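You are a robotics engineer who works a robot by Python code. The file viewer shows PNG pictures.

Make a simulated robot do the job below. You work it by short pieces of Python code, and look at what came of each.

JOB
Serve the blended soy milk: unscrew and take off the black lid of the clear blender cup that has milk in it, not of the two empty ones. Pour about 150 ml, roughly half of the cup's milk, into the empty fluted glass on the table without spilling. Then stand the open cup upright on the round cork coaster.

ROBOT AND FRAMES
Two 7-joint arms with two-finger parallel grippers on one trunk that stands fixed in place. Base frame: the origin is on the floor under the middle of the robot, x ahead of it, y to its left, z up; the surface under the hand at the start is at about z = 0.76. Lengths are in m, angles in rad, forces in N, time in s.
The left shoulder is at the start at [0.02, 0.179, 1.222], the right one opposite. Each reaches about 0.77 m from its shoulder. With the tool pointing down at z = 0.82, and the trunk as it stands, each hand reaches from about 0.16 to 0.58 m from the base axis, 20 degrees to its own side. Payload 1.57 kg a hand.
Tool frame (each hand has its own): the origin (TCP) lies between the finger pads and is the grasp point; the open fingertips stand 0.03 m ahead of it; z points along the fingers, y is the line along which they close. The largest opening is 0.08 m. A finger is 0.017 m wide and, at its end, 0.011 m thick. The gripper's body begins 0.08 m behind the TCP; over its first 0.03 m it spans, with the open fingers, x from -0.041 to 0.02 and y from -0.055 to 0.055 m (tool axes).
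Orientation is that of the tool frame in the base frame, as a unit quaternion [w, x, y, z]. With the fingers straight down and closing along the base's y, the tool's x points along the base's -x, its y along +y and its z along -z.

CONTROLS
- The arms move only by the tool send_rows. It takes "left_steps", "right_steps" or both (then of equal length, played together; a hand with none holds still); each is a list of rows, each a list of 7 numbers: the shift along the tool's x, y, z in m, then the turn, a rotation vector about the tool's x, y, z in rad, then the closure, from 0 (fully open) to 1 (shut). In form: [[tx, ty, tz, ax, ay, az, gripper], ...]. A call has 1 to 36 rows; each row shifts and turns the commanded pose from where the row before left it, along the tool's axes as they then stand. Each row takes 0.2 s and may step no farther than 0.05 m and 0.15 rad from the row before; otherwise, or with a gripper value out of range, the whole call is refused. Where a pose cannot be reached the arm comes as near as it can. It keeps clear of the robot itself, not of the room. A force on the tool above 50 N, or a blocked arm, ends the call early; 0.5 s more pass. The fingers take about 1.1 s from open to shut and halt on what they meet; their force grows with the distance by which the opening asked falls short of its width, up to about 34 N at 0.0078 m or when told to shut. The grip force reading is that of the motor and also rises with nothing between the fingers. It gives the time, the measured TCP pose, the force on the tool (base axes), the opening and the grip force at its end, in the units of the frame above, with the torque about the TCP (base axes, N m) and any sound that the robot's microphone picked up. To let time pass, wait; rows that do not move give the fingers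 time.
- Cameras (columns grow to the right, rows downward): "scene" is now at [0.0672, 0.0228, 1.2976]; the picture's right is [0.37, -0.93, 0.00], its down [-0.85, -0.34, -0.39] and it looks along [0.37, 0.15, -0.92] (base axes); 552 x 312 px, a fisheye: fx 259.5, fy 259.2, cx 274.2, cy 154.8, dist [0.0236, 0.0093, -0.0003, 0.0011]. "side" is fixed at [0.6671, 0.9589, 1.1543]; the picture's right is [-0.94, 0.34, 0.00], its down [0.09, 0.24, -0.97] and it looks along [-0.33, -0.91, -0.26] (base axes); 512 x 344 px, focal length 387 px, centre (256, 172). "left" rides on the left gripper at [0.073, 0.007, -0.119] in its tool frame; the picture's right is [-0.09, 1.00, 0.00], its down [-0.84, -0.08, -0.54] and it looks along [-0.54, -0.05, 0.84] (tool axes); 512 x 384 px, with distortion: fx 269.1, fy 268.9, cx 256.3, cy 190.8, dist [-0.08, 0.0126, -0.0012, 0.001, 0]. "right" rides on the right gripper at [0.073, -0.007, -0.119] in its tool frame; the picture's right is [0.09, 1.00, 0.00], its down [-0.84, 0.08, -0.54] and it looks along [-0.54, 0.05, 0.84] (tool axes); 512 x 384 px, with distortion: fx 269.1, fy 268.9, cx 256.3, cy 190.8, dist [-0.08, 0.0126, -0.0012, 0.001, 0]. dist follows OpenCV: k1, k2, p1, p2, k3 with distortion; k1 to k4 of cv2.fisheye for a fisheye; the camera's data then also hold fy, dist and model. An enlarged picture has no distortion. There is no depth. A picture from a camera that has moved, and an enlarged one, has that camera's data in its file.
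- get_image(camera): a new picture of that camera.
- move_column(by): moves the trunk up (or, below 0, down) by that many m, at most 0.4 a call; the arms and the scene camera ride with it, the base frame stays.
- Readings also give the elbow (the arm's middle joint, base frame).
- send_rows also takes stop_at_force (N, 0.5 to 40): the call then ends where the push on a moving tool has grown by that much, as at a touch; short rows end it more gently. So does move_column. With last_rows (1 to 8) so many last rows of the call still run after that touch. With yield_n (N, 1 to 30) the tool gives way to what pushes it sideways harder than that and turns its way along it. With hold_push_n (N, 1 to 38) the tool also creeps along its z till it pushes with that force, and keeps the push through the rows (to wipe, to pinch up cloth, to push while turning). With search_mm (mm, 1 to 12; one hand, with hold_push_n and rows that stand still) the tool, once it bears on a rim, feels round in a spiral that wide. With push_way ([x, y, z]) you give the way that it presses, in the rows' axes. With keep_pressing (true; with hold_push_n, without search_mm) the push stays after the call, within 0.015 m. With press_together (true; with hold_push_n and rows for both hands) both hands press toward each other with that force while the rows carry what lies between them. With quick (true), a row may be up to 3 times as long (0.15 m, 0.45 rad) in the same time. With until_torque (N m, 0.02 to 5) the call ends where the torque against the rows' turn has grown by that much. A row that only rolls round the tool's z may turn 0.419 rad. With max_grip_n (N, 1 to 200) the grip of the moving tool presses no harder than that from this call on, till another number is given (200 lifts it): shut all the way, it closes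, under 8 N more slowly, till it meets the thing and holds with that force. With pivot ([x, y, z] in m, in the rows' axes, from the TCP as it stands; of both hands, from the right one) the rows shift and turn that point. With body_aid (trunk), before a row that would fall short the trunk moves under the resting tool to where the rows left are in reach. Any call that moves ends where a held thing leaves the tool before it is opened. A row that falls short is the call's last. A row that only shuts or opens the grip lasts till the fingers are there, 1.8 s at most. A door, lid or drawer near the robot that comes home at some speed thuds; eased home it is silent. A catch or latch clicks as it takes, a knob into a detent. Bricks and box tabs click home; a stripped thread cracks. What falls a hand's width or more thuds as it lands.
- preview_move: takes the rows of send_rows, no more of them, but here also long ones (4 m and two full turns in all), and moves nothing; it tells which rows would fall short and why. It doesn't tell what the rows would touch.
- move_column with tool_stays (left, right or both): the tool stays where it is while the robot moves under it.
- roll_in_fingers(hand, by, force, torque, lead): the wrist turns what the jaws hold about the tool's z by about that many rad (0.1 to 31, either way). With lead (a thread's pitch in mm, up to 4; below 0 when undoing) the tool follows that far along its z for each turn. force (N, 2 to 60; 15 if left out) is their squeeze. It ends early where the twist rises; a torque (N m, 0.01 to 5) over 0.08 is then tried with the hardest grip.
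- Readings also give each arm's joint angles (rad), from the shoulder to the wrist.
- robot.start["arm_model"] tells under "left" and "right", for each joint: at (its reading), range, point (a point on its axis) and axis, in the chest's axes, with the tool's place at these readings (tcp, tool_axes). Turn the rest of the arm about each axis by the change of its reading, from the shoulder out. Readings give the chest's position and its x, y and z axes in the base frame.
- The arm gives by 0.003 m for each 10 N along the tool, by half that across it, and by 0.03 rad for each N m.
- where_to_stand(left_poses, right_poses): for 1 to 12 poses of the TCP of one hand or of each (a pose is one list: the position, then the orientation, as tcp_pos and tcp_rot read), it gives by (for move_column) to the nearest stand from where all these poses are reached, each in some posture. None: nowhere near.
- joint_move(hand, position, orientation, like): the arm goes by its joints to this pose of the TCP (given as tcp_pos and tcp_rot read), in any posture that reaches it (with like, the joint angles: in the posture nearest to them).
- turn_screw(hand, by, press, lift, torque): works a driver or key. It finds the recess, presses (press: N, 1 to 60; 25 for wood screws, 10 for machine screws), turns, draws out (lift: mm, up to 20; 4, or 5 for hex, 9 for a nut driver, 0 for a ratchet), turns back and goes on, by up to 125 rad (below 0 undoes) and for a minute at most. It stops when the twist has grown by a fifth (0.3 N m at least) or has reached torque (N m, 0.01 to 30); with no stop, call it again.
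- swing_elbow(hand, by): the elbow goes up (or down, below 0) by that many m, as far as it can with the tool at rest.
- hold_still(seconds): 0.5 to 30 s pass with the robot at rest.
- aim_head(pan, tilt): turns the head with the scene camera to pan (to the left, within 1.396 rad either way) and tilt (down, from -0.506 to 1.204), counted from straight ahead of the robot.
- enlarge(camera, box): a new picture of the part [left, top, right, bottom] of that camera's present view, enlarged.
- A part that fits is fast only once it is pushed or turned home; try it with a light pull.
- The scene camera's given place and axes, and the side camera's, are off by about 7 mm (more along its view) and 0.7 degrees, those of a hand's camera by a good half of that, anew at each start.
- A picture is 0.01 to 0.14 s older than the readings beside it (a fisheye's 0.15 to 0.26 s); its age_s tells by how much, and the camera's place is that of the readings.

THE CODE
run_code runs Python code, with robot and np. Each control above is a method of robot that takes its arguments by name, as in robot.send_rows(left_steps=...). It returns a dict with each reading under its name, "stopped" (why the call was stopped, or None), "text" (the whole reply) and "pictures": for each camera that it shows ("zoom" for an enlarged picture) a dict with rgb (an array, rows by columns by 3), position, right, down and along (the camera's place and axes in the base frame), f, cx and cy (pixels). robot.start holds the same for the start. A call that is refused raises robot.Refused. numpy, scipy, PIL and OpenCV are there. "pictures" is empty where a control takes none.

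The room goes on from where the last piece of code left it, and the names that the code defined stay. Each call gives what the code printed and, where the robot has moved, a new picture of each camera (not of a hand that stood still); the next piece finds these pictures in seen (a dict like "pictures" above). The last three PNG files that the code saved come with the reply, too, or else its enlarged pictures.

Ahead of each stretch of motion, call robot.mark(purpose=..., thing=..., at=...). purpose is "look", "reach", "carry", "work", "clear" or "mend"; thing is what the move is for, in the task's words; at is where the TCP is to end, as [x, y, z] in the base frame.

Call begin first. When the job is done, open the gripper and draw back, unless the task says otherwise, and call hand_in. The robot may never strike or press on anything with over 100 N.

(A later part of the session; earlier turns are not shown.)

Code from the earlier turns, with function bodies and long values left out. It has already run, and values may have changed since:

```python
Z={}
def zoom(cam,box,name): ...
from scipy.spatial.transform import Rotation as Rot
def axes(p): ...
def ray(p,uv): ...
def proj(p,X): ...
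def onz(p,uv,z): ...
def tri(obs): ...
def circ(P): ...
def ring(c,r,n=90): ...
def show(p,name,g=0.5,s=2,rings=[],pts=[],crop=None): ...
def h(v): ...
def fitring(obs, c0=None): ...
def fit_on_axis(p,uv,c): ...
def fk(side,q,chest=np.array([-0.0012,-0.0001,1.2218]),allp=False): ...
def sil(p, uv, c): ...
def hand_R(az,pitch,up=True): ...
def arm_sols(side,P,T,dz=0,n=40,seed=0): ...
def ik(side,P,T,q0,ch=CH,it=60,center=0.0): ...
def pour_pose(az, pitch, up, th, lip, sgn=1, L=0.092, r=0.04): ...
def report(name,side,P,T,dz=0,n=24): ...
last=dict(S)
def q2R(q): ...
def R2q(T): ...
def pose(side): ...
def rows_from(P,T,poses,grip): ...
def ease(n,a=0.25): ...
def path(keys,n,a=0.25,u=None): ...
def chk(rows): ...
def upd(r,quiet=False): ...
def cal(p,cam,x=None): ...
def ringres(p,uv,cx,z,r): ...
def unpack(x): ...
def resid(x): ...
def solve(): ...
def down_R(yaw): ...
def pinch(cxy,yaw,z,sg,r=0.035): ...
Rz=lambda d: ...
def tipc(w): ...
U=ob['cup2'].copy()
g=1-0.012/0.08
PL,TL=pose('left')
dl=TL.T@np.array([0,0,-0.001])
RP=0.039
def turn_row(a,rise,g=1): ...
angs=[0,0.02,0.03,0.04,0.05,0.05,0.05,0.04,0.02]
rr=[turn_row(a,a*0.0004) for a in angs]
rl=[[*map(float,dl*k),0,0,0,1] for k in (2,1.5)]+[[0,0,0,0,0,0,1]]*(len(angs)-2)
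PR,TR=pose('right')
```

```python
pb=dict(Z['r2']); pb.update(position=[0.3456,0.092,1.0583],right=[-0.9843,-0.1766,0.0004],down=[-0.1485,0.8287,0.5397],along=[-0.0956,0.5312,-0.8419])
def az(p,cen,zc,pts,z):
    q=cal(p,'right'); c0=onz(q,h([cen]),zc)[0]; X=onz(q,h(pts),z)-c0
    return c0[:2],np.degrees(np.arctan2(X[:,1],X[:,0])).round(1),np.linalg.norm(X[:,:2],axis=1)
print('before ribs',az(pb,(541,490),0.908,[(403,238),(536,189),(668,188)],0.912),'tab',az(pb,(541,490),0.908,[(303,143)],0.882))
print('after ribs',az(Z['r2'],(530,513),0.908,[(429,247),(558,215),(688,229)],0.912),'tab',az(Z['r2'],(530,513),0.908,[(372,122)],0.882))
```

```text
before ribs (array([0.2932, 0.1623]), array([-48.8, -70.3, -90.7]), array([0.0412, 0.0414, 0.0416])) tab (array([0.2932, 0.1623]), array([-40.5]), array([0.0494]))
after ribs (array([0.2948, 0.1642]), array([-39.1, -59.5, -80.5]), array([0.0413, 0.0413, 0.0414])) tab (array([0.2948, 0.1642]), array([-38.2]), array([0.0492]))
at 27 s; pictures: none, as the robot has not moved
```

```python
angs=[0.03,0.05,0.06,0.07,0.08,0.08,0.08,0.08,0.08,0.06,0.03]
rr=[turn_row(a,a*0.0004) for a in angs]
robot.mark(purpose='work',thing='black lid',at=[0.316,0.194,0.938])
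r=upd(robot.send_rows(right_steps=rr))
def st():
    PR,TR=pose('right'); print('pivot',(PR+RP*TR[:,1]).round(4),'yaw',np.degrees(np.arctan2(TR[1,0],TR[0,0])).round(1))
    zoom('right',[215,75,415,235],'r2'); show(Z['r2'],'a',0.5)
    zoom('side',[245,150,345,245],'s2'); show(Z['s2'],'c',0.5)
st()
```

```text
clock: 29.7
left_tcp_pos: [0.2943, 0.1624, 0.8149]
left_tcp_rot: [0.133, 0.767, -0.172, 0.603]
left_wrist_force: [-1.7, 0.2, 3.8]
left_wrist_torque: [0.07, -0.06, 0.05]
left_width: 0.0689
left_finger_force: 33.3
left_joint angles: [-0.59, -0.141, 0.363, 1.887, 1.595, -0.815, 1.403]
left_elbow: [-0.118, 0.1482, 0.9654]
right_tcp_pos: [0.3128, 0.1966, 0.9392]
right_tcp_rot: [-0.002, 0.971, -0.24, 0.002]
right_wrist_force: [3.1, 1.5, 1.1]
right_wrist_torque: [0.0, 0.03, -0.02]
right_width: 0.0052
right_finger_force: 30.9
right_joint angles: [1.705, -0.349, -1.983, 1.299, -1.312, 1.169, 2.053]
right_elbow: [0.2848, -0.0538, 1.2457]
right joints allow a turn about the tool's z of: [0.873, -5.061]
trunk travel left (down, up): [-0.276, 0.294]
chest position: [0.0007, -0.0009, 1.2221]
chest axes: [[1.0, 0.0, 0.0002], [0.0, 1.0, -0.0001], [-0.0002, 0.0001, 1.0]]
head pan, tilt: [0.379, 1.166]
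pivot [0.2946 0.1621 0.939 ] yaw -27.8
r2 (384, 512, 3) {'position': array([0.3811, 0.1676, 1.0573]), 'right': array([-0.3809, -0.9246, -0.0038]), 'down': array([-0.7788,  0.3186,  0.5403]), 'along': array([-0.4984,  0.2087, -0.8415]), 'f': np.float64(621.9), 'cx': np.float64(113.7), 'cy': np.float64(278.3), 'age_s': np.float64(0.022), 'rgb': None}
s2 (344, 512, 3) {'position': array([0.6671, 0.9589, 1.1543]), 'right': array([-0.9413,  0.3377,  0.    ]), 'down': array([ 0.0877,  0.2446, -0.9657]), 'along': array([-0.3261, -0.9089, -0.2598]), 'f': np.float64(1401.9), 'cx': np.float64(114.8), 'cy': np.float64(79.7), 'age_s': np.float64(0.072), 'rgb': None}
at 30 s; pictures: scene, right, left, side, a.png, s2.png, c.png
```

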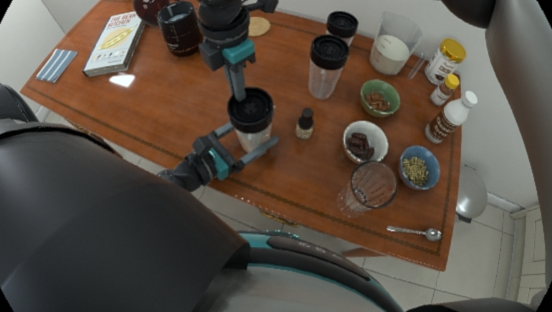

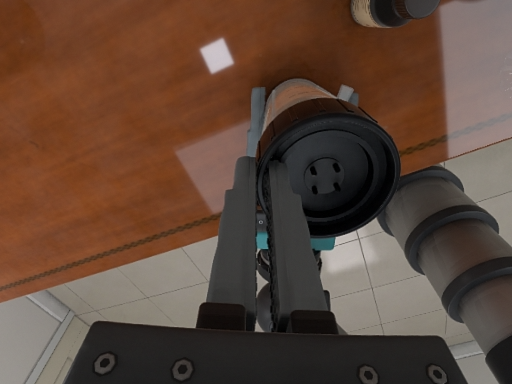

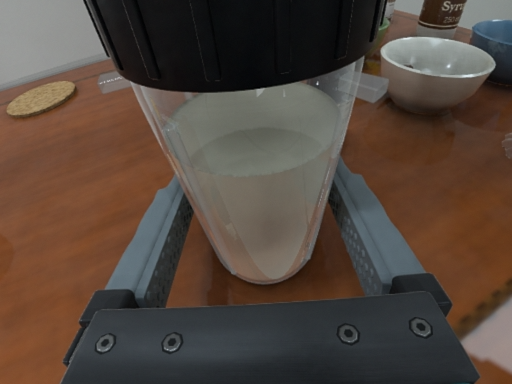

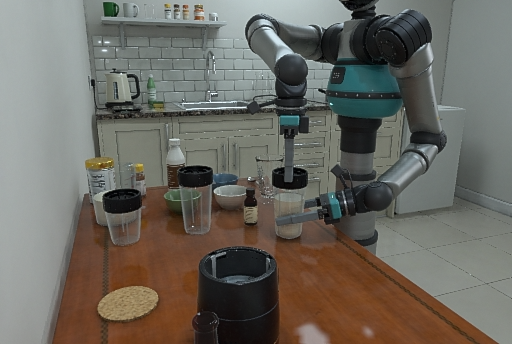

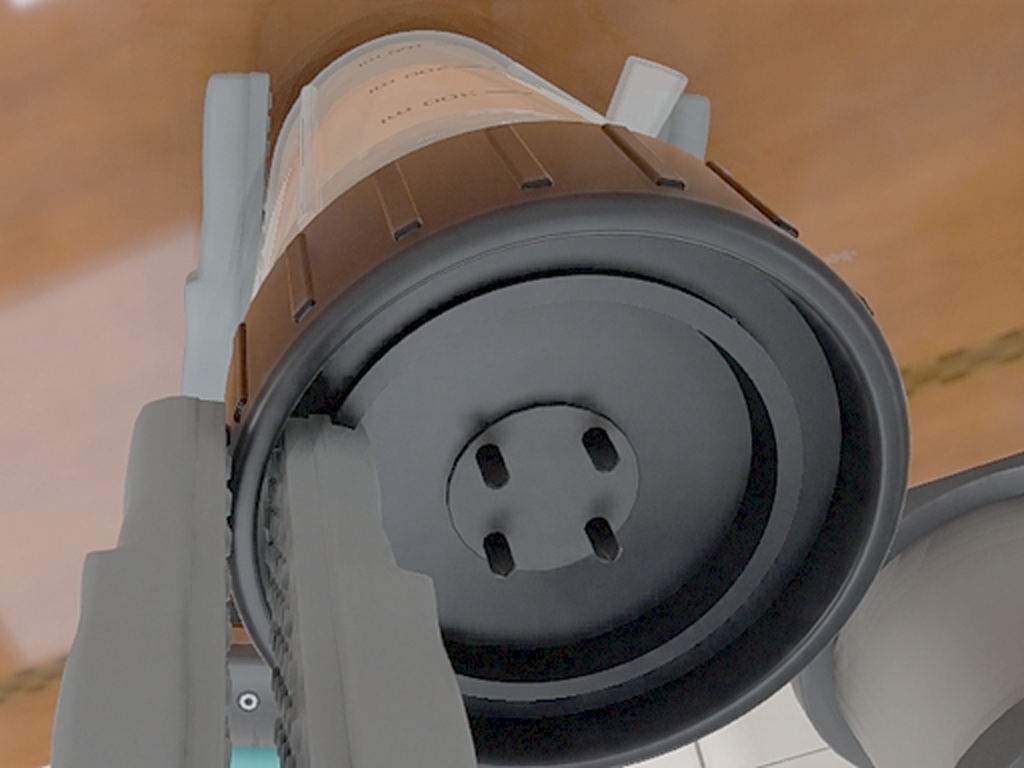

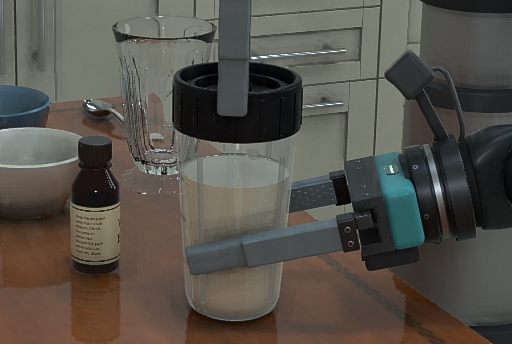

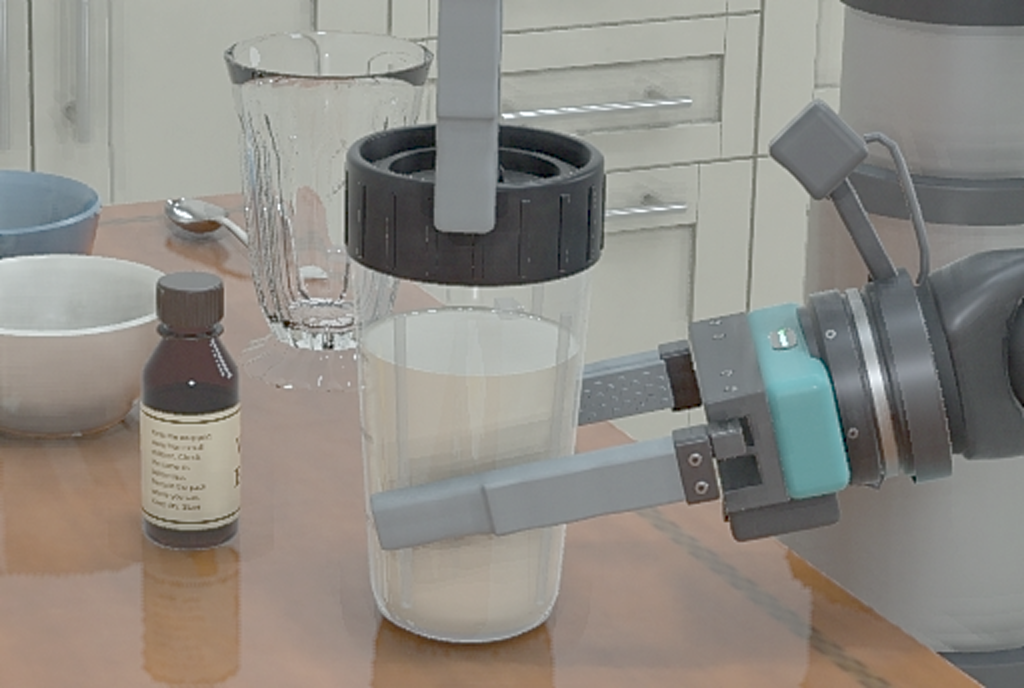

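```python
def stroke(tot,n,lead):
    s=np.diff(np.r_[0,ease(n,0.2)])*tot
    return [turn_row(a,a*lead) for a in s]
rr=stroke(2.3,19,0.001); print(chk(rr))
pv=robot.preview_move(right_steps=rr); print(pv['text']); assert 'every row is in reach' in pv['text']
robot.mark(purpose='work',thing='black lid',at=[0.258,0.151,0.941])
r=upd(robot.send_rows(right_steps=rr)); st()
```

```text
(19, np.float64(0.0055), np.float64(0.142))
every row is in reach
clock: 33.8
left_tcp_pos: [0.2944, 0.1622, 0.8149]
left_tcp_rot: [0.134, 0.767, -0.173, 0.603]
left_wrist_force: [-2.1, -0.3, 4.0]
left_wrist_torque: [0.13, -0.04, 0.09]
left_width: 0.0689
left_finger_force: 33.3
left_joint angles: [-0.588, -0.141, 0.363, 1.885, 1.595, -0.815, 1.403]
left_elbow: [-0.118, 0.1482, 0.9654]
right_tcp_pos: [0.2565, 0.1532, 0.941]
right_tcp_rot: [-0.001, 0.614, 0.789, 0.002]
right_wrist_force: [0.7, 2.0, 2.2]
right_wrist_torque: [-0.08, 0.0, -0.05]
right_width: 0.0052
right_finger_force: 30.5
right_joint angles: [1.684, -0.188, -1.906, 1.696, -1.501, 1.201, 0.037]
right_elbow: [0.3016, -0.0961, 1.2435]
right joints allow a turn about the tool's z of: [2.967, -2.967]
trunk travel left (down, up): [-0.276, 0.294]
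chest position: [0.0004, -0.0009, 1.2221]
chest axes: [[1.0, 0.0, 0.0004], [0.0, 1.0, -0.0001], [-0.0004, 0.0001, 1.0]]
head pan, tilt: [0.379, 1.166]
pivot [0.2943 0.1628 0.9411] yaw 104.2
r2 (384, 512, 3) {'position': array([0.2327, 0.2204, 1.0594]), 'right': array([0.943 , 0.3327, 0.0034]), 'down': array([ 0.2784, -0.7945,  0.5396]), 'along': array([ 0.1821, -0.5079, -0.8419]), 'f': np.float64(621.9), 'cx': np.float64(113.7), 'cy': np.float64(278.3), 'age_s': np.float64(0.031), 'rgb': None}
s2 (344, 512, 3) {'position': array([0.6671, 0.9589, 1.1543]), 'right': array([-0.9413,  0.3377,  0.    ]), 'down': array([ 0.0877,  0.2446, -0.9657]), 'along': array([-0.3261, -0.9089, -0.2598]), 'f': np.float64(1401.9), 'cx': np.float64(114.8), 'cy': np.float64(79.7), 'age_s': np.float64(0.047), 'rgb': None}
at 34 s; pictures: scene, right, side, a.png, s2.png, c.png
```

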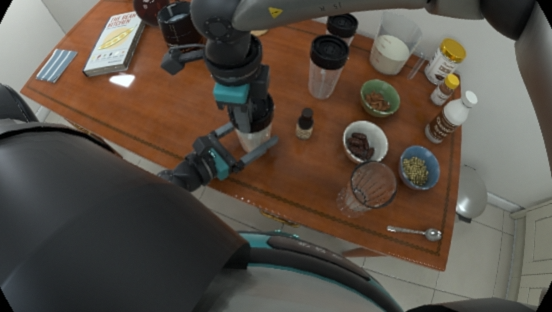

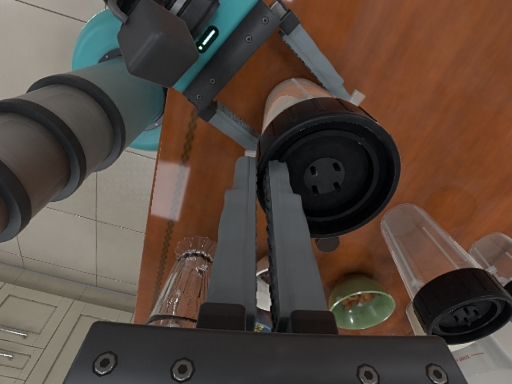

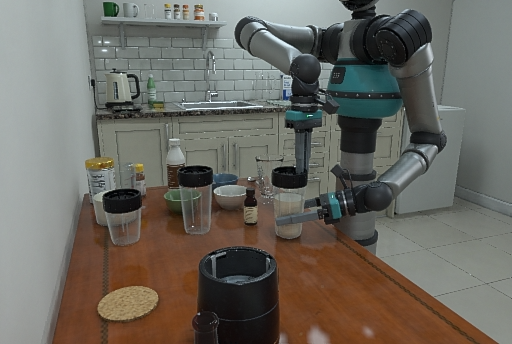

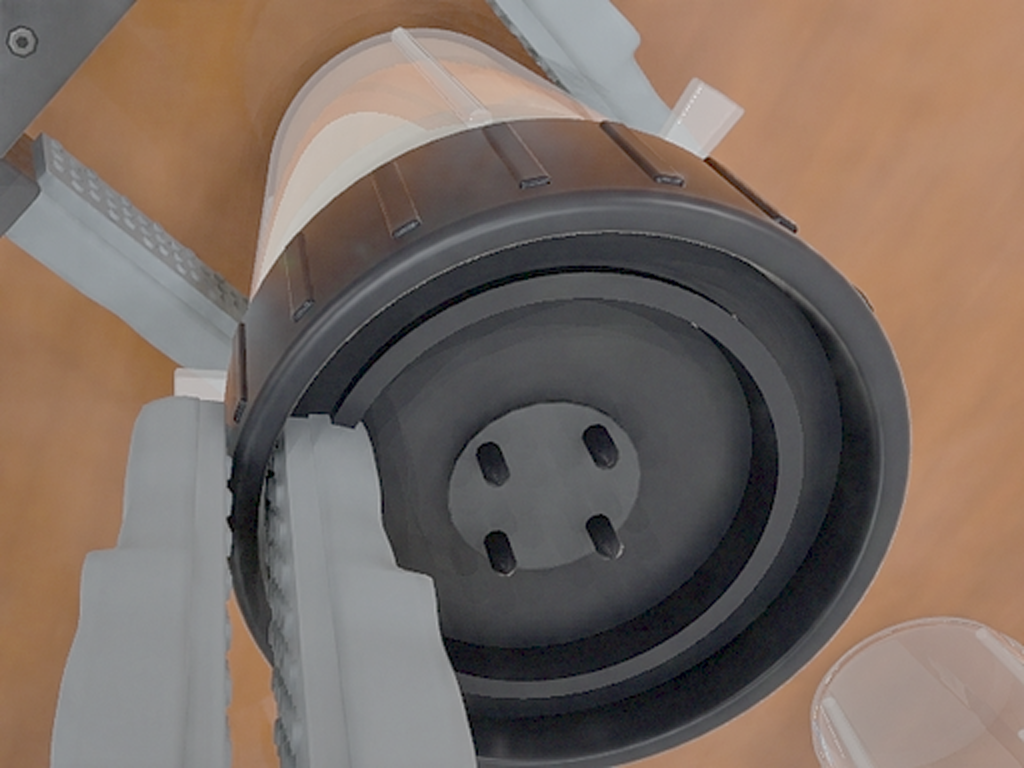

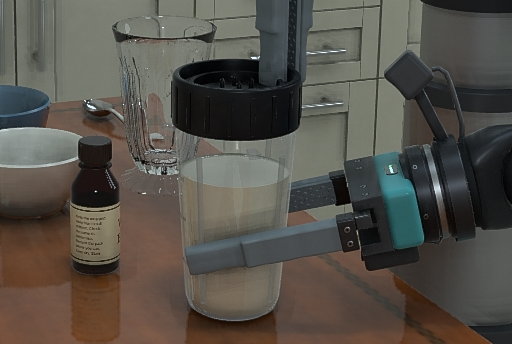

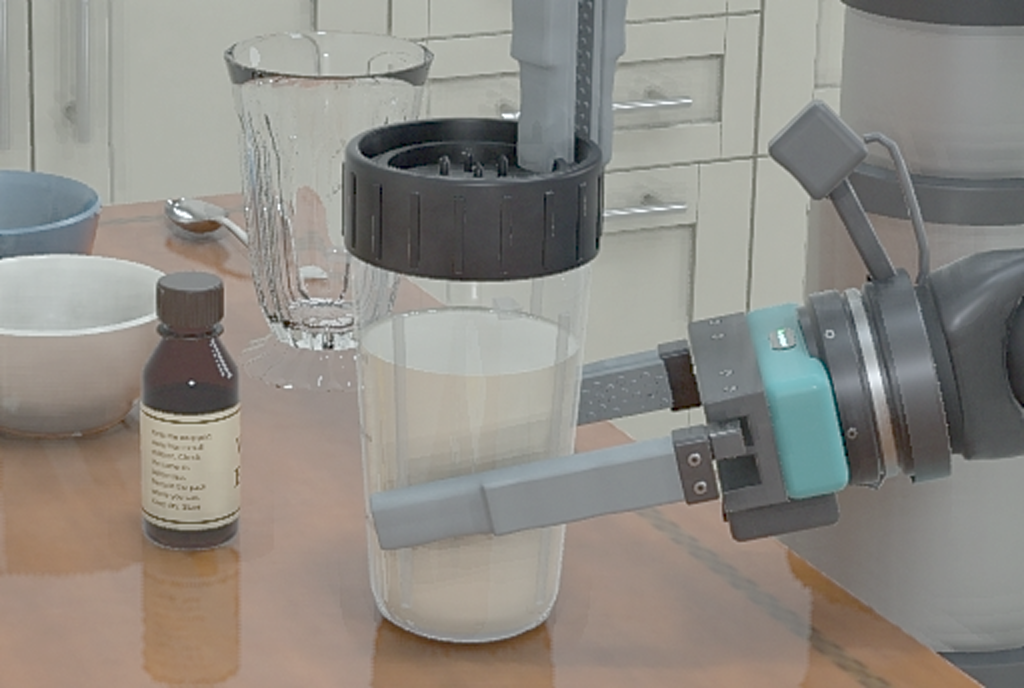

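```python
rr=stroke(2.75,22,0.0013); print(chk(rr))
pv=robot.preview_move(right_steps=rr+[[0,0,-0.04,0,0,0,1]]); print(pv['text']); assert 'every row is in reach' in pv['text']
robot.mark(purpose='work',thing='black lid',at=[0.333,0.156,0.945])
r=upd(robot.send_rows(right_steps=rr))
r=upd(robot.send_rows(right_steps=[[0,0,-0.001,0,0,0,1]]*3+[[0,0,-0.0015,0,0,0,1]]*4,stop_at_force=6)); st()
```

```text
(22, np.float64(0.0057), np.float64(0.146))
every row is in reach
clock: 38.5
left_tcp_pos: [0.2951, 0.1607, 0.8132]
left_tcp_rot: [0.134, 0.767, -0.174, 0.603]
left_wrist_force: [-2.4, -1.6, 2.9]
left_wrist_torque: [0.1, -0.19, 0.04]
left_width: 0.0689
left_finger_force: 32.7
left_joint angles: [-0.588, -0.143, 0.361, 1.888, 1.593, -0.815, 1.403]
left_elbow: [-0.1198, 0.147, 0.9658]
right_tcp_pos: [0.3337, 0.1535, 0.9427]
right_tcp_rot: [0.0, -0.652, 0.758, 0.003]
right_wrist_force: [0.6, 2.2, -3.1]
right_wrist_torque: [0.07, -0.05, -0.14]
right_width: 0.0052
right_finger_force: 30.3
right_joint angles: [1.602, -0.161, -1.845, 1.414, -1.492, 1.297, -3.004]
right_elbow: [0.3022, -0.1057, 1.2247]
right joints allow a turn about the tool's z of: [6.109, 0.0]
trunk travel left (down, up): [-0.276, 0.294]
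chest position: [0.0002, 0.0008, 1.2212]
chest axes: [[1.0, 0.0, 0.0001], [0.0, 1.0, -0.0001], [-0.0001, 0.0001, 1.0]]
head pan, tilt: [0.379, 1.166]
clock: 39.8
left_tcp_pos: [0.2955, 0.1604, 0.8131]
left_tcp_rot: [0.134, 0.767, -0.173, 0.603]
left_wrist_force: [1.6, 0.8, -3.5]
left_wrist_torque: [0.01, 0.07, 0.02]
left_width: 0.0689
left_finger_force: 32.8
left_joint angles: [-0.59, -0.145, 0.36, 1.89, 1.592, -0.812, 1.407]
left_elbow: [-0.1197, 0.1476, 0.9645]
right_tcp_pos: [0.3338, 0.1537, 0.9428]
right_tcp_rot: [0.0, -0.653, 0.758, 0.001]
right_wrist_force: [-0.7, -0.1, -1.4]
right_wrist_torque: [-0.06, -0.03, -0.09]
right_width: 0.0052
right_finger_force: 30.6
right_joint angles: [1.602, -0.162, -1.845, 1.414, -1.492, 1.299, -3.004]
right_elbow: [0.303, -0.1046, 1.2256]
right joints allow a turn about the tool's z of: [6.109, 0.0]
trunk travel left (down, up): [-0.274, 0.296]
chest position: [0.0005, 0.0008, 1.2211]
chest axes: [[1.0, 0.0, -0.0002], [0.0, 1.0, -0.0001], [0.0002, 0.0001, 1.0]]
head pan, tilt: [0.379, 1.166]
stopped in row 4 (right hand): the force on the tool changed by as much as was asked; the commanded pose now lies on the row's line, as far along as the tool got
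pivot [0.2952 0.1595 0.9429] yaw -98.5
r2 (384, 512, 3) {'position': array([0.3295, 0.0798, 1.0607]), 'right': array([-0.9983,  0.058 ,  0.0032]), 'down': array([0.0504, 0.8374, 0.5442]), 'along': array([ 0.0289,  0.5435, -0.8389]), 'f': np.float64(621.9), 'cx': np.float64(113.7), 'cy': np.float64(278.3), 'age_s': np.float64(0.045), 'rgb': None}
s2 (344, 512, 3) {'position': array([0.6671, 0.9589, 1.1543]), 'right': array([-0.9413,  0.3377,  0.    ]), 'down': array([ 0.0877,  0.2446, -0.9657]), 'along': array([-0.3261, -0.9089, -0.2598]), 'f': np.float64(1401.9), 'cx': np.float64(114.8), 'cy': np.float64(79.7), 'age_s': np.float64(0.095), 'rgb': None}
at 40 s; pictures: scene, right, side, a.png, s2.png, c.png
```

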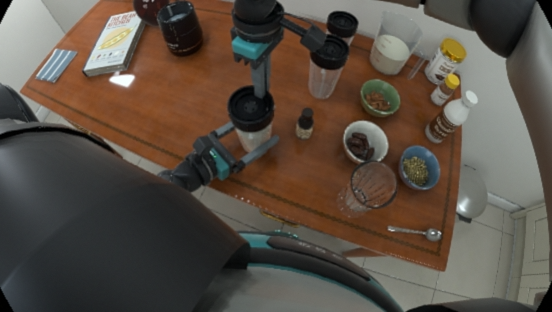

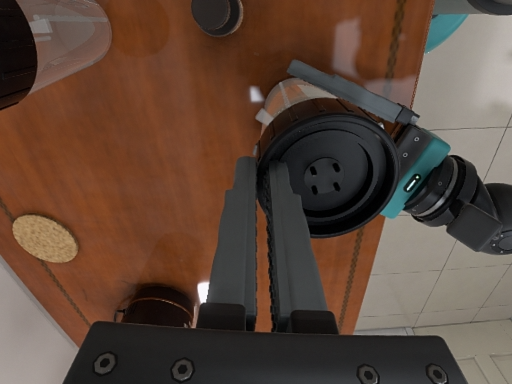

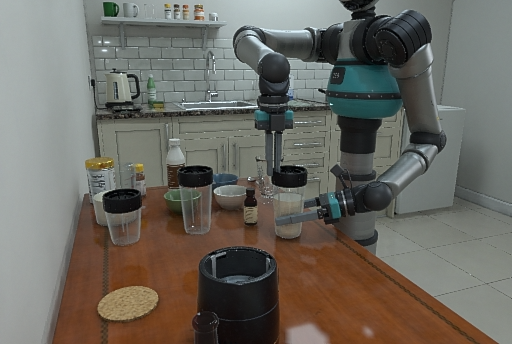

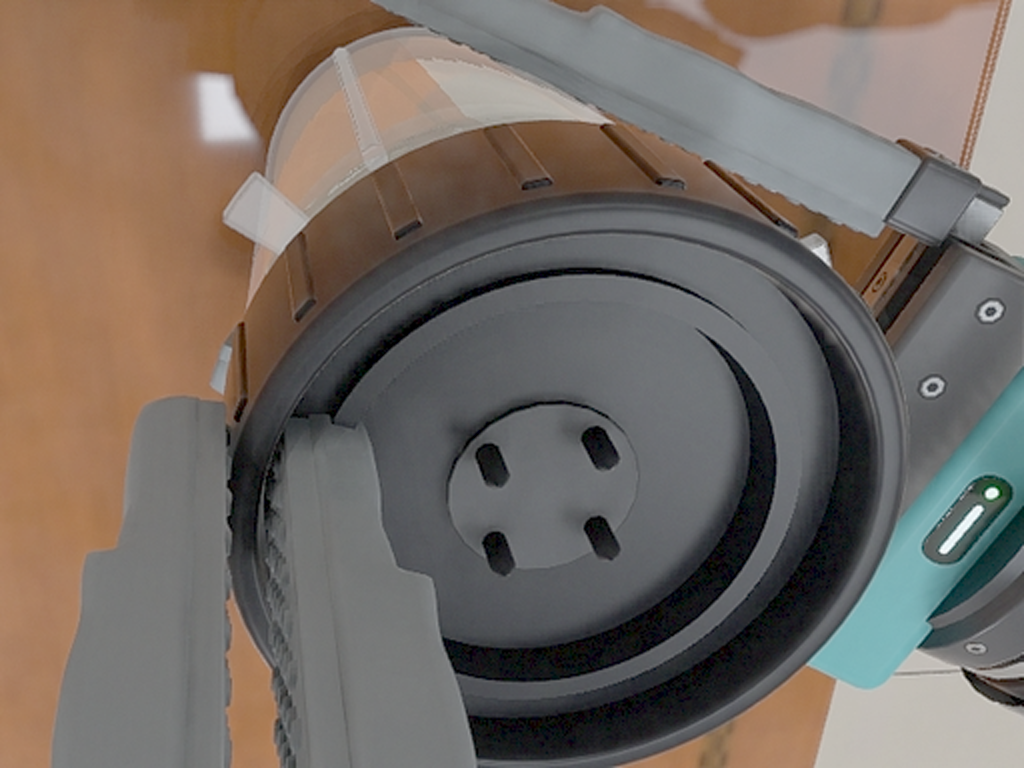

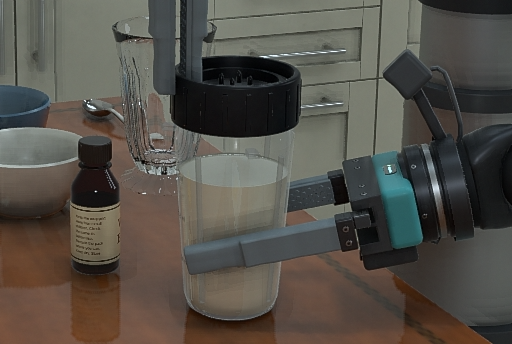

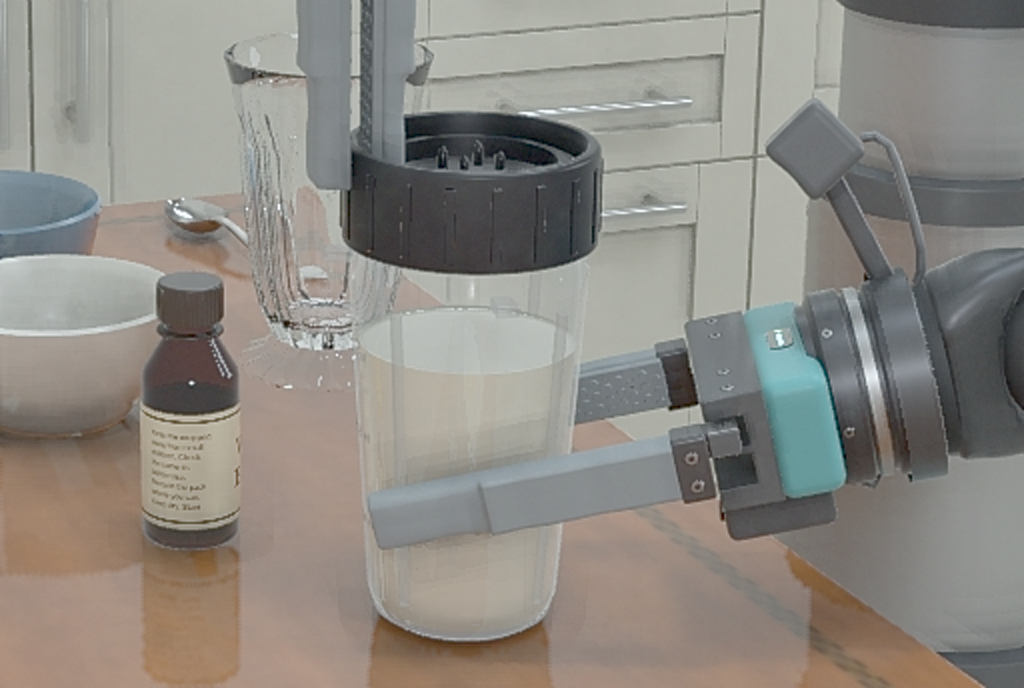

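```python
PR,TR=pose('right'); zp=PR[2]
U=np.array([0.2953,0.160])
g=1-0.018/0.08
yaw0=np.degrees(np.arctan2(TR[1,0],TR[0,0]))%360; Y1=-75
tot=np.radians(yaw0-Y1); n=17
roll=np.diff(np.r_[0,ease(n,0.15)])*tot; print(roll.max())
rows=[[0,0,0,0,0,0,g],[0,0,-0.008,0,0,0,g],[0,0,-0.011,0,0,0,g]]+[[0,0,0,0,0,float(a),g] for a in roll]
P1=PR-0.019*TR[:,2]; T1=TR@Rot.from_rotvec([0,0,tot]).as_matrix()
eP,eT=pinch(U,Y1,zp+0.0135,-1,RP)
rows+=rows_from(P1,T1,path([(P1,T1),(eP,eT)],3,0.4),g)
pv=robot.preview_move(right_steps=rows+[[0,0,0.013,0,0,0,g]]); print(pv['text'],chk(rows)); assert 'every row is in reach' in pv['text']
robot.mark(purpose='reach',thing='black lid',at=[float(eP[0]),float(eP[1]),float(zp)])
r=upd(robot.send_rows(right_steps=rows)); st()
```

```text
0.38772503454890966
every row is in reach (23, np.float64(0.011), np.float64(0.388))
clock: 45.0
left_tcp_pos: [0.2954, 0.1605, 0.8132]
left_tcp_rot: [0.134, 0.767, -0.173, 0.604]
left_wrist_force: [0.2, -0.7, -5.6]
left_wrist_torque: [-0.03, -0.02, -0.04]
left_width: 0.0689
left_finger_force: 32.9
left_joint angles: [-0.592, -0.143, 0.36, 1.894, 1.592, -0.813, 1.408]
left_elbow: [-0.1194, 0.1487, 0.9653]
right_tcp_pos: [0.3327, 0.1705, 0.9568]
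right_tcp_rot: [0.0, 0.793, -0.609, 0.002]
right_wrist_force: [-0.3, -0.5, -0.1]
right_wrist_torque: [-0.01, 0.0, 0.0]
right_width: 0.0183
right_finger_force: 0.0
right_joint angles: [1.904, -0.333, -2.136, 1.354, -1.045, 1.028, 2.752]
right_elbow: [0.277, -0.06, 1.292]
right joints allow a turn about the tool's z of: [0.175, -5.76]
trunk travel left (down, up): [-0.274, 0.296]
chest position: [0.0003, -0.0006, 1.2189]
chest axes: [[1.0, 0.0, -0.0002], [0.0, 1.0, -0.0002], [0.0002, 0.0002, 1.0]]
head pan, tilt: [0.379, 1.166]
pivot [0.295  0.1604 0.9567] yaw -75.0
r2 (384, 512, 3) {'position': array([0.3585, 0.1012, 1.0748]), 'right': array([-0.9376, -0.3476, -0.0038]), 'down': array([-0.2943,  0.7879,  0.5409]), 'along': array([-0.1851,  0.5083, -0.841 ]), 'f': np.float64(621.9), 'cx': np.float64(113.7), 'cy': np.float64(278.3), 'age_s': np.float64(0.052), 'rgb': None}
s2 (344, 512, 3) {'position': array([0.6671, 0.9589, 1.1543]), 'right': array([-0.9413,  0.3377,  0.    ]), 'down': array([ 0.0877,  0.2446, -0.9657]), 'along': array([-0.3261, -0.9089, -0.2598]), 'f': np.float64(1401.9), 'cx': np.float64(114.8), 'cy': np.float64(79.7), 'age_s': np.float64(0.102), 'rgb': None}
at 45 s; pictures: scene, right, side, a.png, s2.png, c.png
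```

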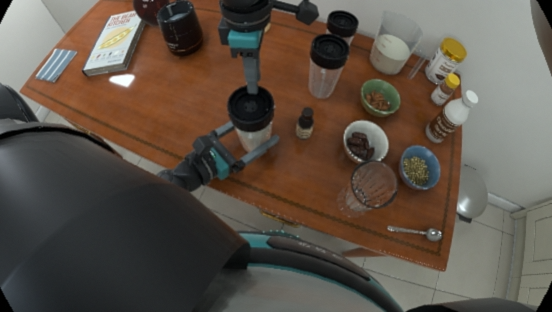

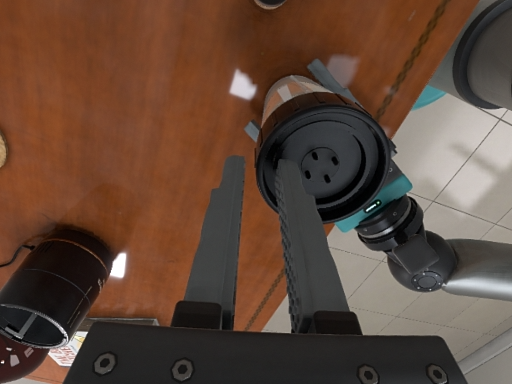

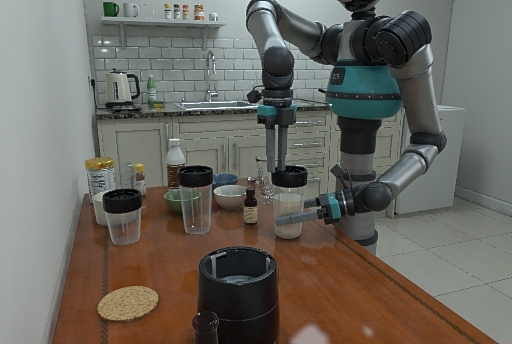

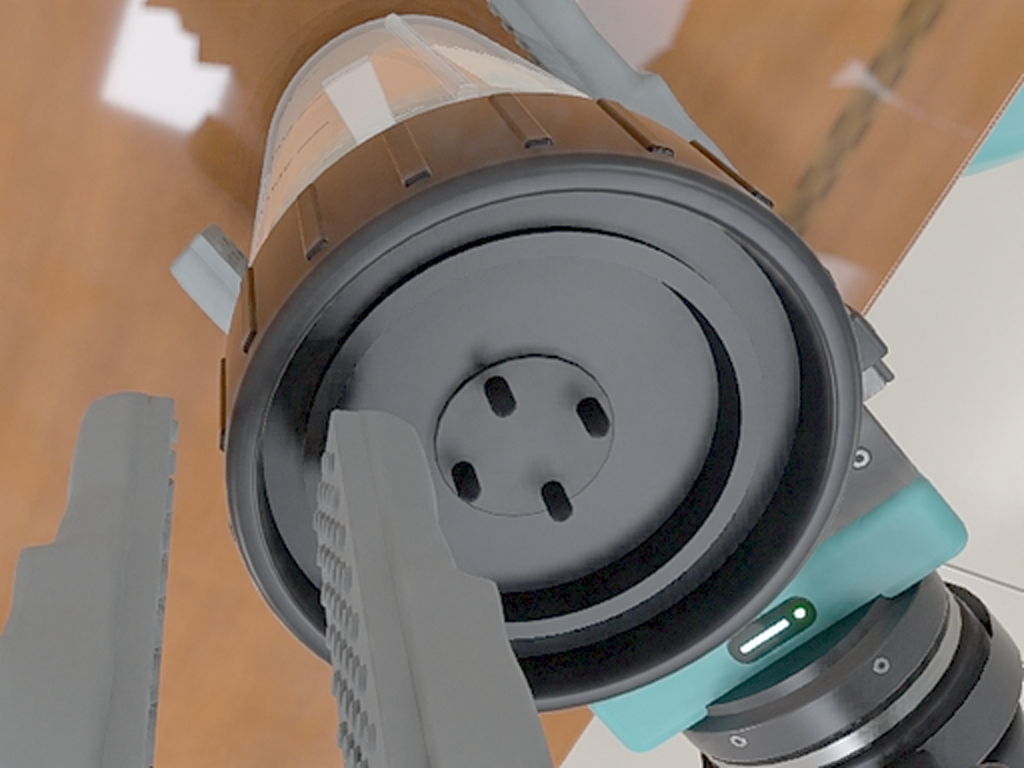

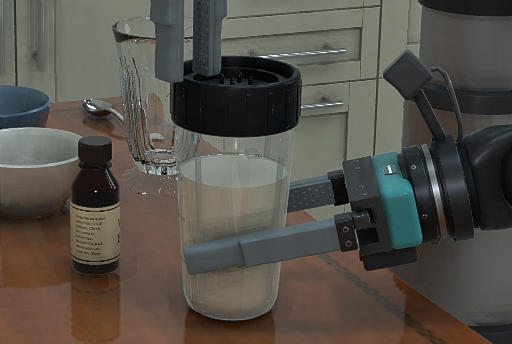

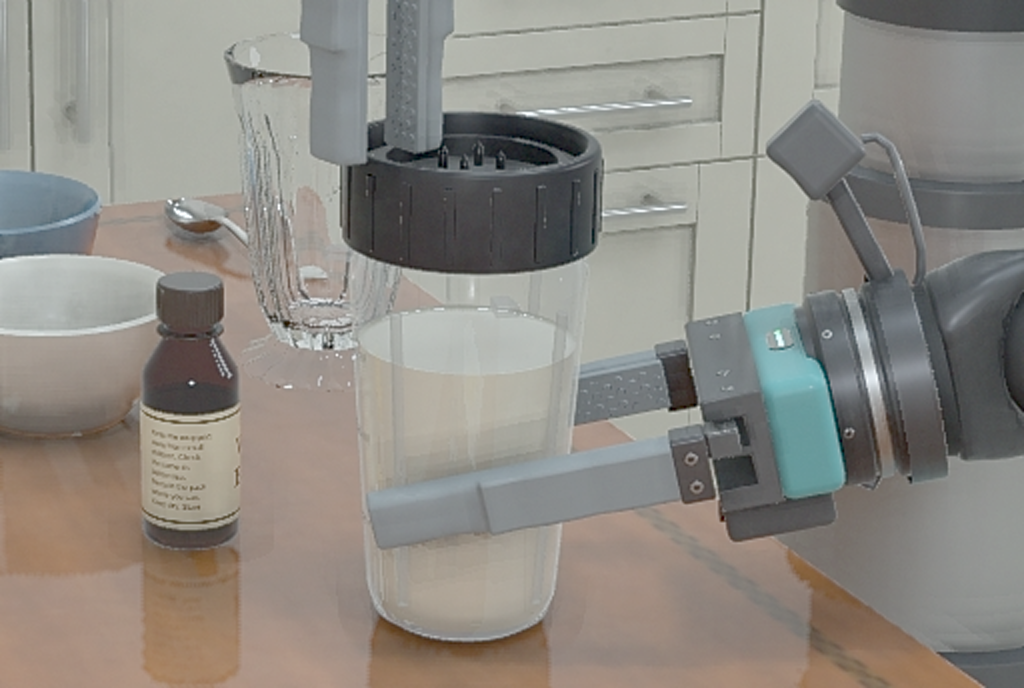

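```python
robot.mark(purpose='reach',thing='black lid',at=[0.333,0.170,0.9432])
r=upd(robot.send_rows(right_steps=[[0,0,0.005,0,0,0,g],[0,0,0.005,0,0,0,g],[0,0,0.0032,0,0,0,g],[0,0,0,0,0,0,0.9],[0,0,0,0,0,0,1],[0,0,0,0,0,0,1]]))
assert r['stopped'] is None and 0.004<r['right_width']<0.007 and np.linalg.norm(r['right_wrist_force'])<8
rr=stroke(3.55,28,0.0012); print(chk(rr))
robot.mark(purpose='work',thing='black lid',at=[0.264,0.136,0.947])
r=upd(robot.send_rows(right_steps=rr)); st()
```

```text
clock: 46.9
left_tcp_pos: [0.2955, 0.1605, 0.8131]
left_tcp_rot: [0.135, 0.767, -0.173, 0.603]
left_wrist_force: [0.1, 1.0, -5.0]
left_mean force: [0.29, 0.41, -5.0]
left_wrist_torque: [0.0, 0.07, -0.05]
left_width: 0.0689
left_finger_force: 33.2
left_joint angles: [-0.592, -0.141, 0.36, 1.899, 1.588, -0.813, 1.415]
left_elbow: [-0.1219, 0.1467, 0.9626]
right_tcp_pos: [0.3324, 0.1717, 0.9425]
right_tcp_rot: [0.001, 0.794, -0.608, 0.001]
right_wrist_force: [0.3, -0.1, 0.7]
right_mean force: [-0.52, -0.24, 0.11]
right_wrist_torque: [-0.06, 0.0, 0.02]
right_width: 0.0049
right_finger_force: 33.9
right_joint angles: [1.838, -0.321, -2.112, 1.34, -1.127, 1.052, 2.777]
right_elbow: [0.282, -0.0652, 1.2738]
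right joints allow a turn about the tool's z of: [0.349, -5.76]
trunk travel left (down, up): [-0.274, 0.296]
chest position: [-0.0011, -0.0004, 1.2174]
chest axes: [[1.0, 0.0, -0.0002], [0.0, 1.0, -0.0001], [0.0002, 0.0001, 1.0]]
head pan, tilt: [0.379, 1.166]
(28, np.float64(0.0058), np.float64(0.148))
clock: 52.8
left_tcp_pos: [0.2963, 0.1617, 0.8136]
left_tcp_rot: [0.137, 0.767, -0.168, 0.603]
left_wrist_force: [0.7, 4.0, -6.3]
left_wrist_torque: [-0.4, 0.12, 0.01]
left_width: 0.0689
left_finger_force: 33.5
left_joint angles: [-0.59, -0.14, 0.361, 1.897, 1.593, -0.813, 1.426]
left_elbow: [-0.1221, 0.1471, 0.963]
right_tcp_pos: [0.2632, 0.136, 0.9468]
right_tcp_rot: [-0.001, 0.433, 0.902, -0.002]
right_wrist_force: [-1.7, -3.8, 0.5]
right_wrist_torque: [-0.09, 0.08, -0.1]
right_width: 0.0057
right_finger_force: 33.7
right_joint angles: [1.702, -0.129, -1.885, 1.747, -1.491, 1.225, -0.407]
right_elbow: [0.3038, -0.1132, 1.2467]
right joints allow a turn about the tool's z of: [3.491, -2.443]
the left upper arm leant on something, up to 4 N
trunk travel left (down, up): [-0.274, 0.296]
chest position: [-0.001, -0.0007, 1.2171]
chest axes: [[1.0, 0.0, -0.0003], [0.0, 1.0, 0.0002], [0.0003, -0.0002, 1.0]]
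head pan, tilt: [0.379, 1.166]
pivot [0.2936 0.1604 0.9466] yaw 128.7
r2 (384, 512, 3) {'position': array([0.2119, 0.1883, 1.0653]), 'right': array([ 0.719 ,  0.6949, -0.007 ]), 'down': array([ 0.586 , -0.6008,  0.5437]), 'along': array([ 0.3736, -0.395 , -0.8393]), 'f': np.float64(621.9), 'cx': np.float64(113.7), 'cy': np.float64(278.3), 'age_s': np.float64(0.043), 'rgb': None}
s2 (344, 512, 3) {'position': array([0.6671, 0.9589, 1.1543]), 'right': array([-0.9413,  0.3377,  0.    ]), 'down': array([ 0.0877,  0.2446, -0.9657]), 'along': array([-0.3261, -0.9089, -0.2598]), 'f': np.float64(1401.9), 'cx': np.float64(114.8), 'cy': np.float64(79.7), 'age_s': np.float64(0.094), 'rgb': None}
at 54 s; pictures: scene, right, left, side, a.png, s2.png, c.png
```

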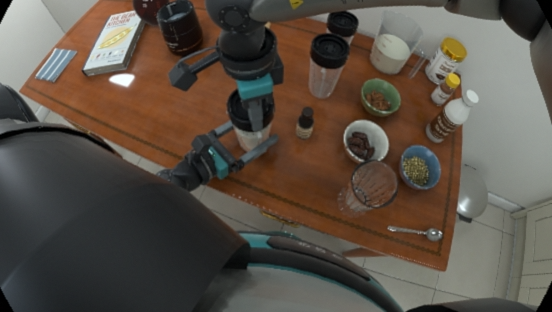

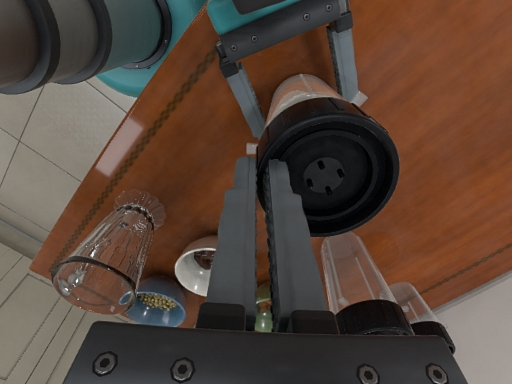

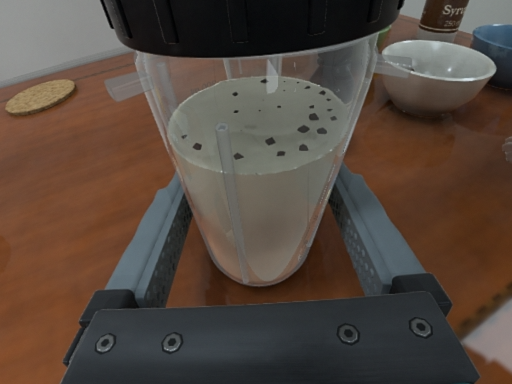

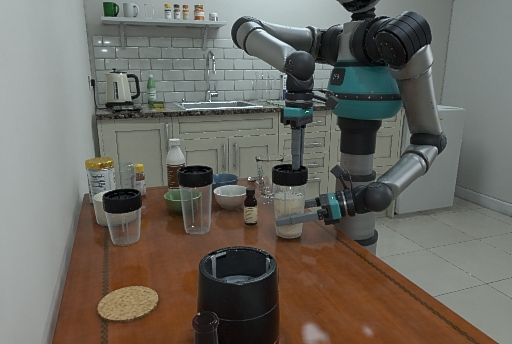

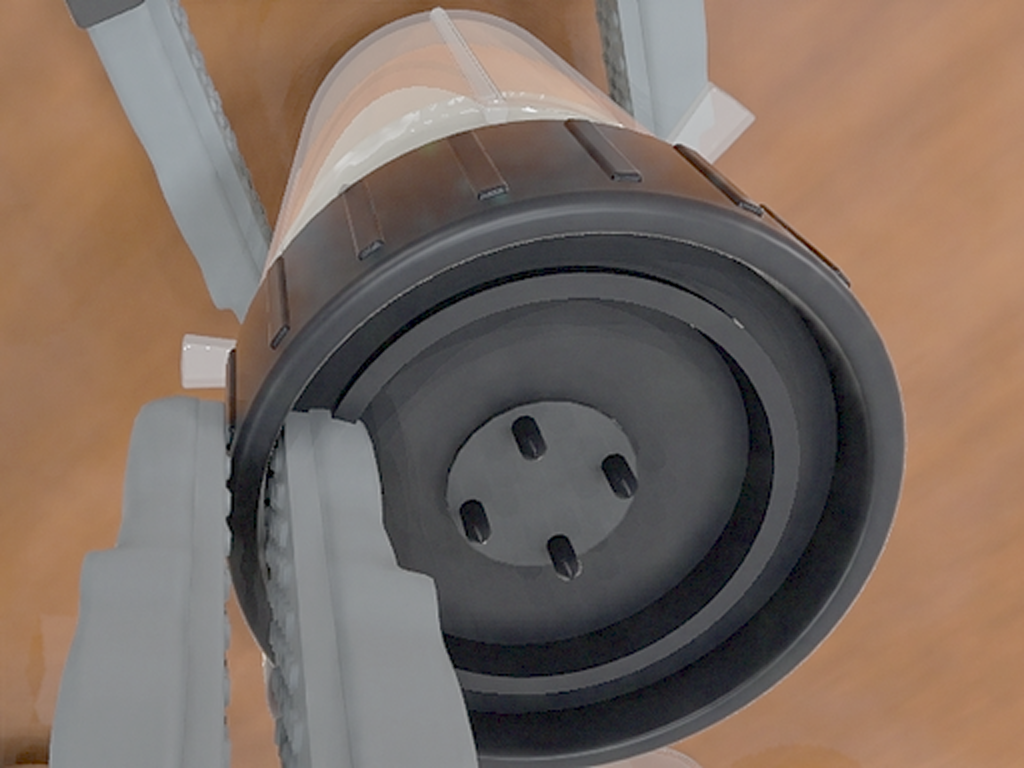

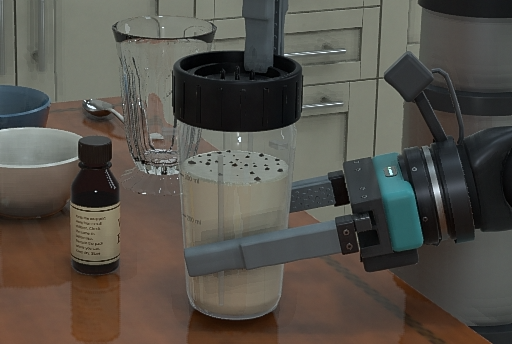

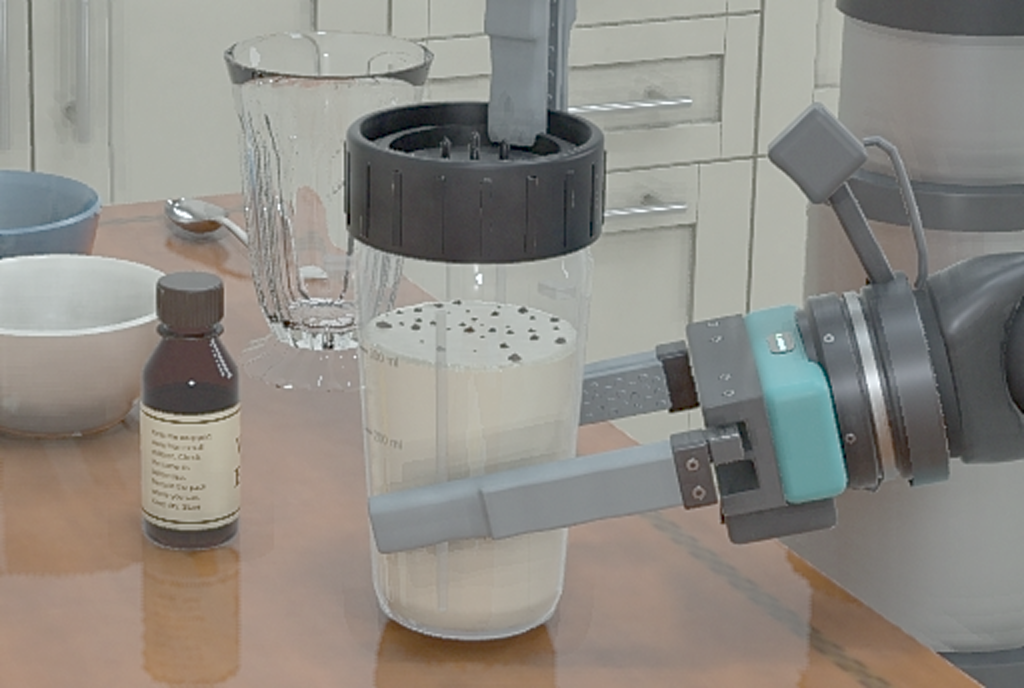

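```python
zoom('left',[90,0,430,200],'l3'); show(Z['l3'],'a',0.6)
zoom('side',[262,160,322,215],'s3'); show(Z['s3'],'b',0.6)
zoom('side',[330,10,470,230],'s4'); show(Z['s4'],'c',0.6)
print(fk('left',last['left_joint angles'],np.array(last['chest position']),True)[2])
```

```text
l3 (384, 512, 3) {'position': array([0.2038, 0.1987, 0.9141]), 'right': array([-0.4403, -0.8942, -0.0808]), 'down': array([-0.6255,  0.3701, -0.6868]), 'along': array([ 0.644 , -0.2519, -0.7223]), 'f': np.float64(377.9), 'cx': np.float64(250.9), 'cy': np.float64(307.3), 'age_s': np.float64(0.026), 'rgb': None}
s3 (344, 512, 3) {'position': array([0.6671, 0.9589, 1.1543]), 'right': array([-0.9413,  0.3377,  0.    ]), 'down': array([ 0.0877,  0.2446, -0.9657]), 'along': array([-0.3261, -0.9089, -0.2598]), 'f': np.float64(2421.5), 'cx': np.float64(30.8), 'cy': np.float64(75.1), 'age_s': np.float64(0.046), 'rgb': None}
s4 (344, 512, 3) {'position': array([0.6671, 0.9589, 1.1543]), 'right': array([-0.9413,  0.3377,  0.    ]), 'down': array([ 0.0877,  0.2446, -0.9657]), 'along': array([-0.3261, -0.9089, -0.2598]), 'f': np.float64(605.4), 'cx': np.float64(111.7), 'cy': np.float64(253.3), 'age_s': np.float64(0.046), 'rgb': None}
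[[ 0.019   0.1125  1.2171]
 [ 0.019   0.1785  1.2171]
 [-0.0291  0.1663  1.1452]
 [-0.1202  0.1478  0.9615]
 [-0.0519  0.1796  0.9113]
 [ 0.1102  0.2483  0.8623]
 [ 0.1586  0.2256  0.8496]]
at 54 s; pictures: b.png, s4.png, c.png
```

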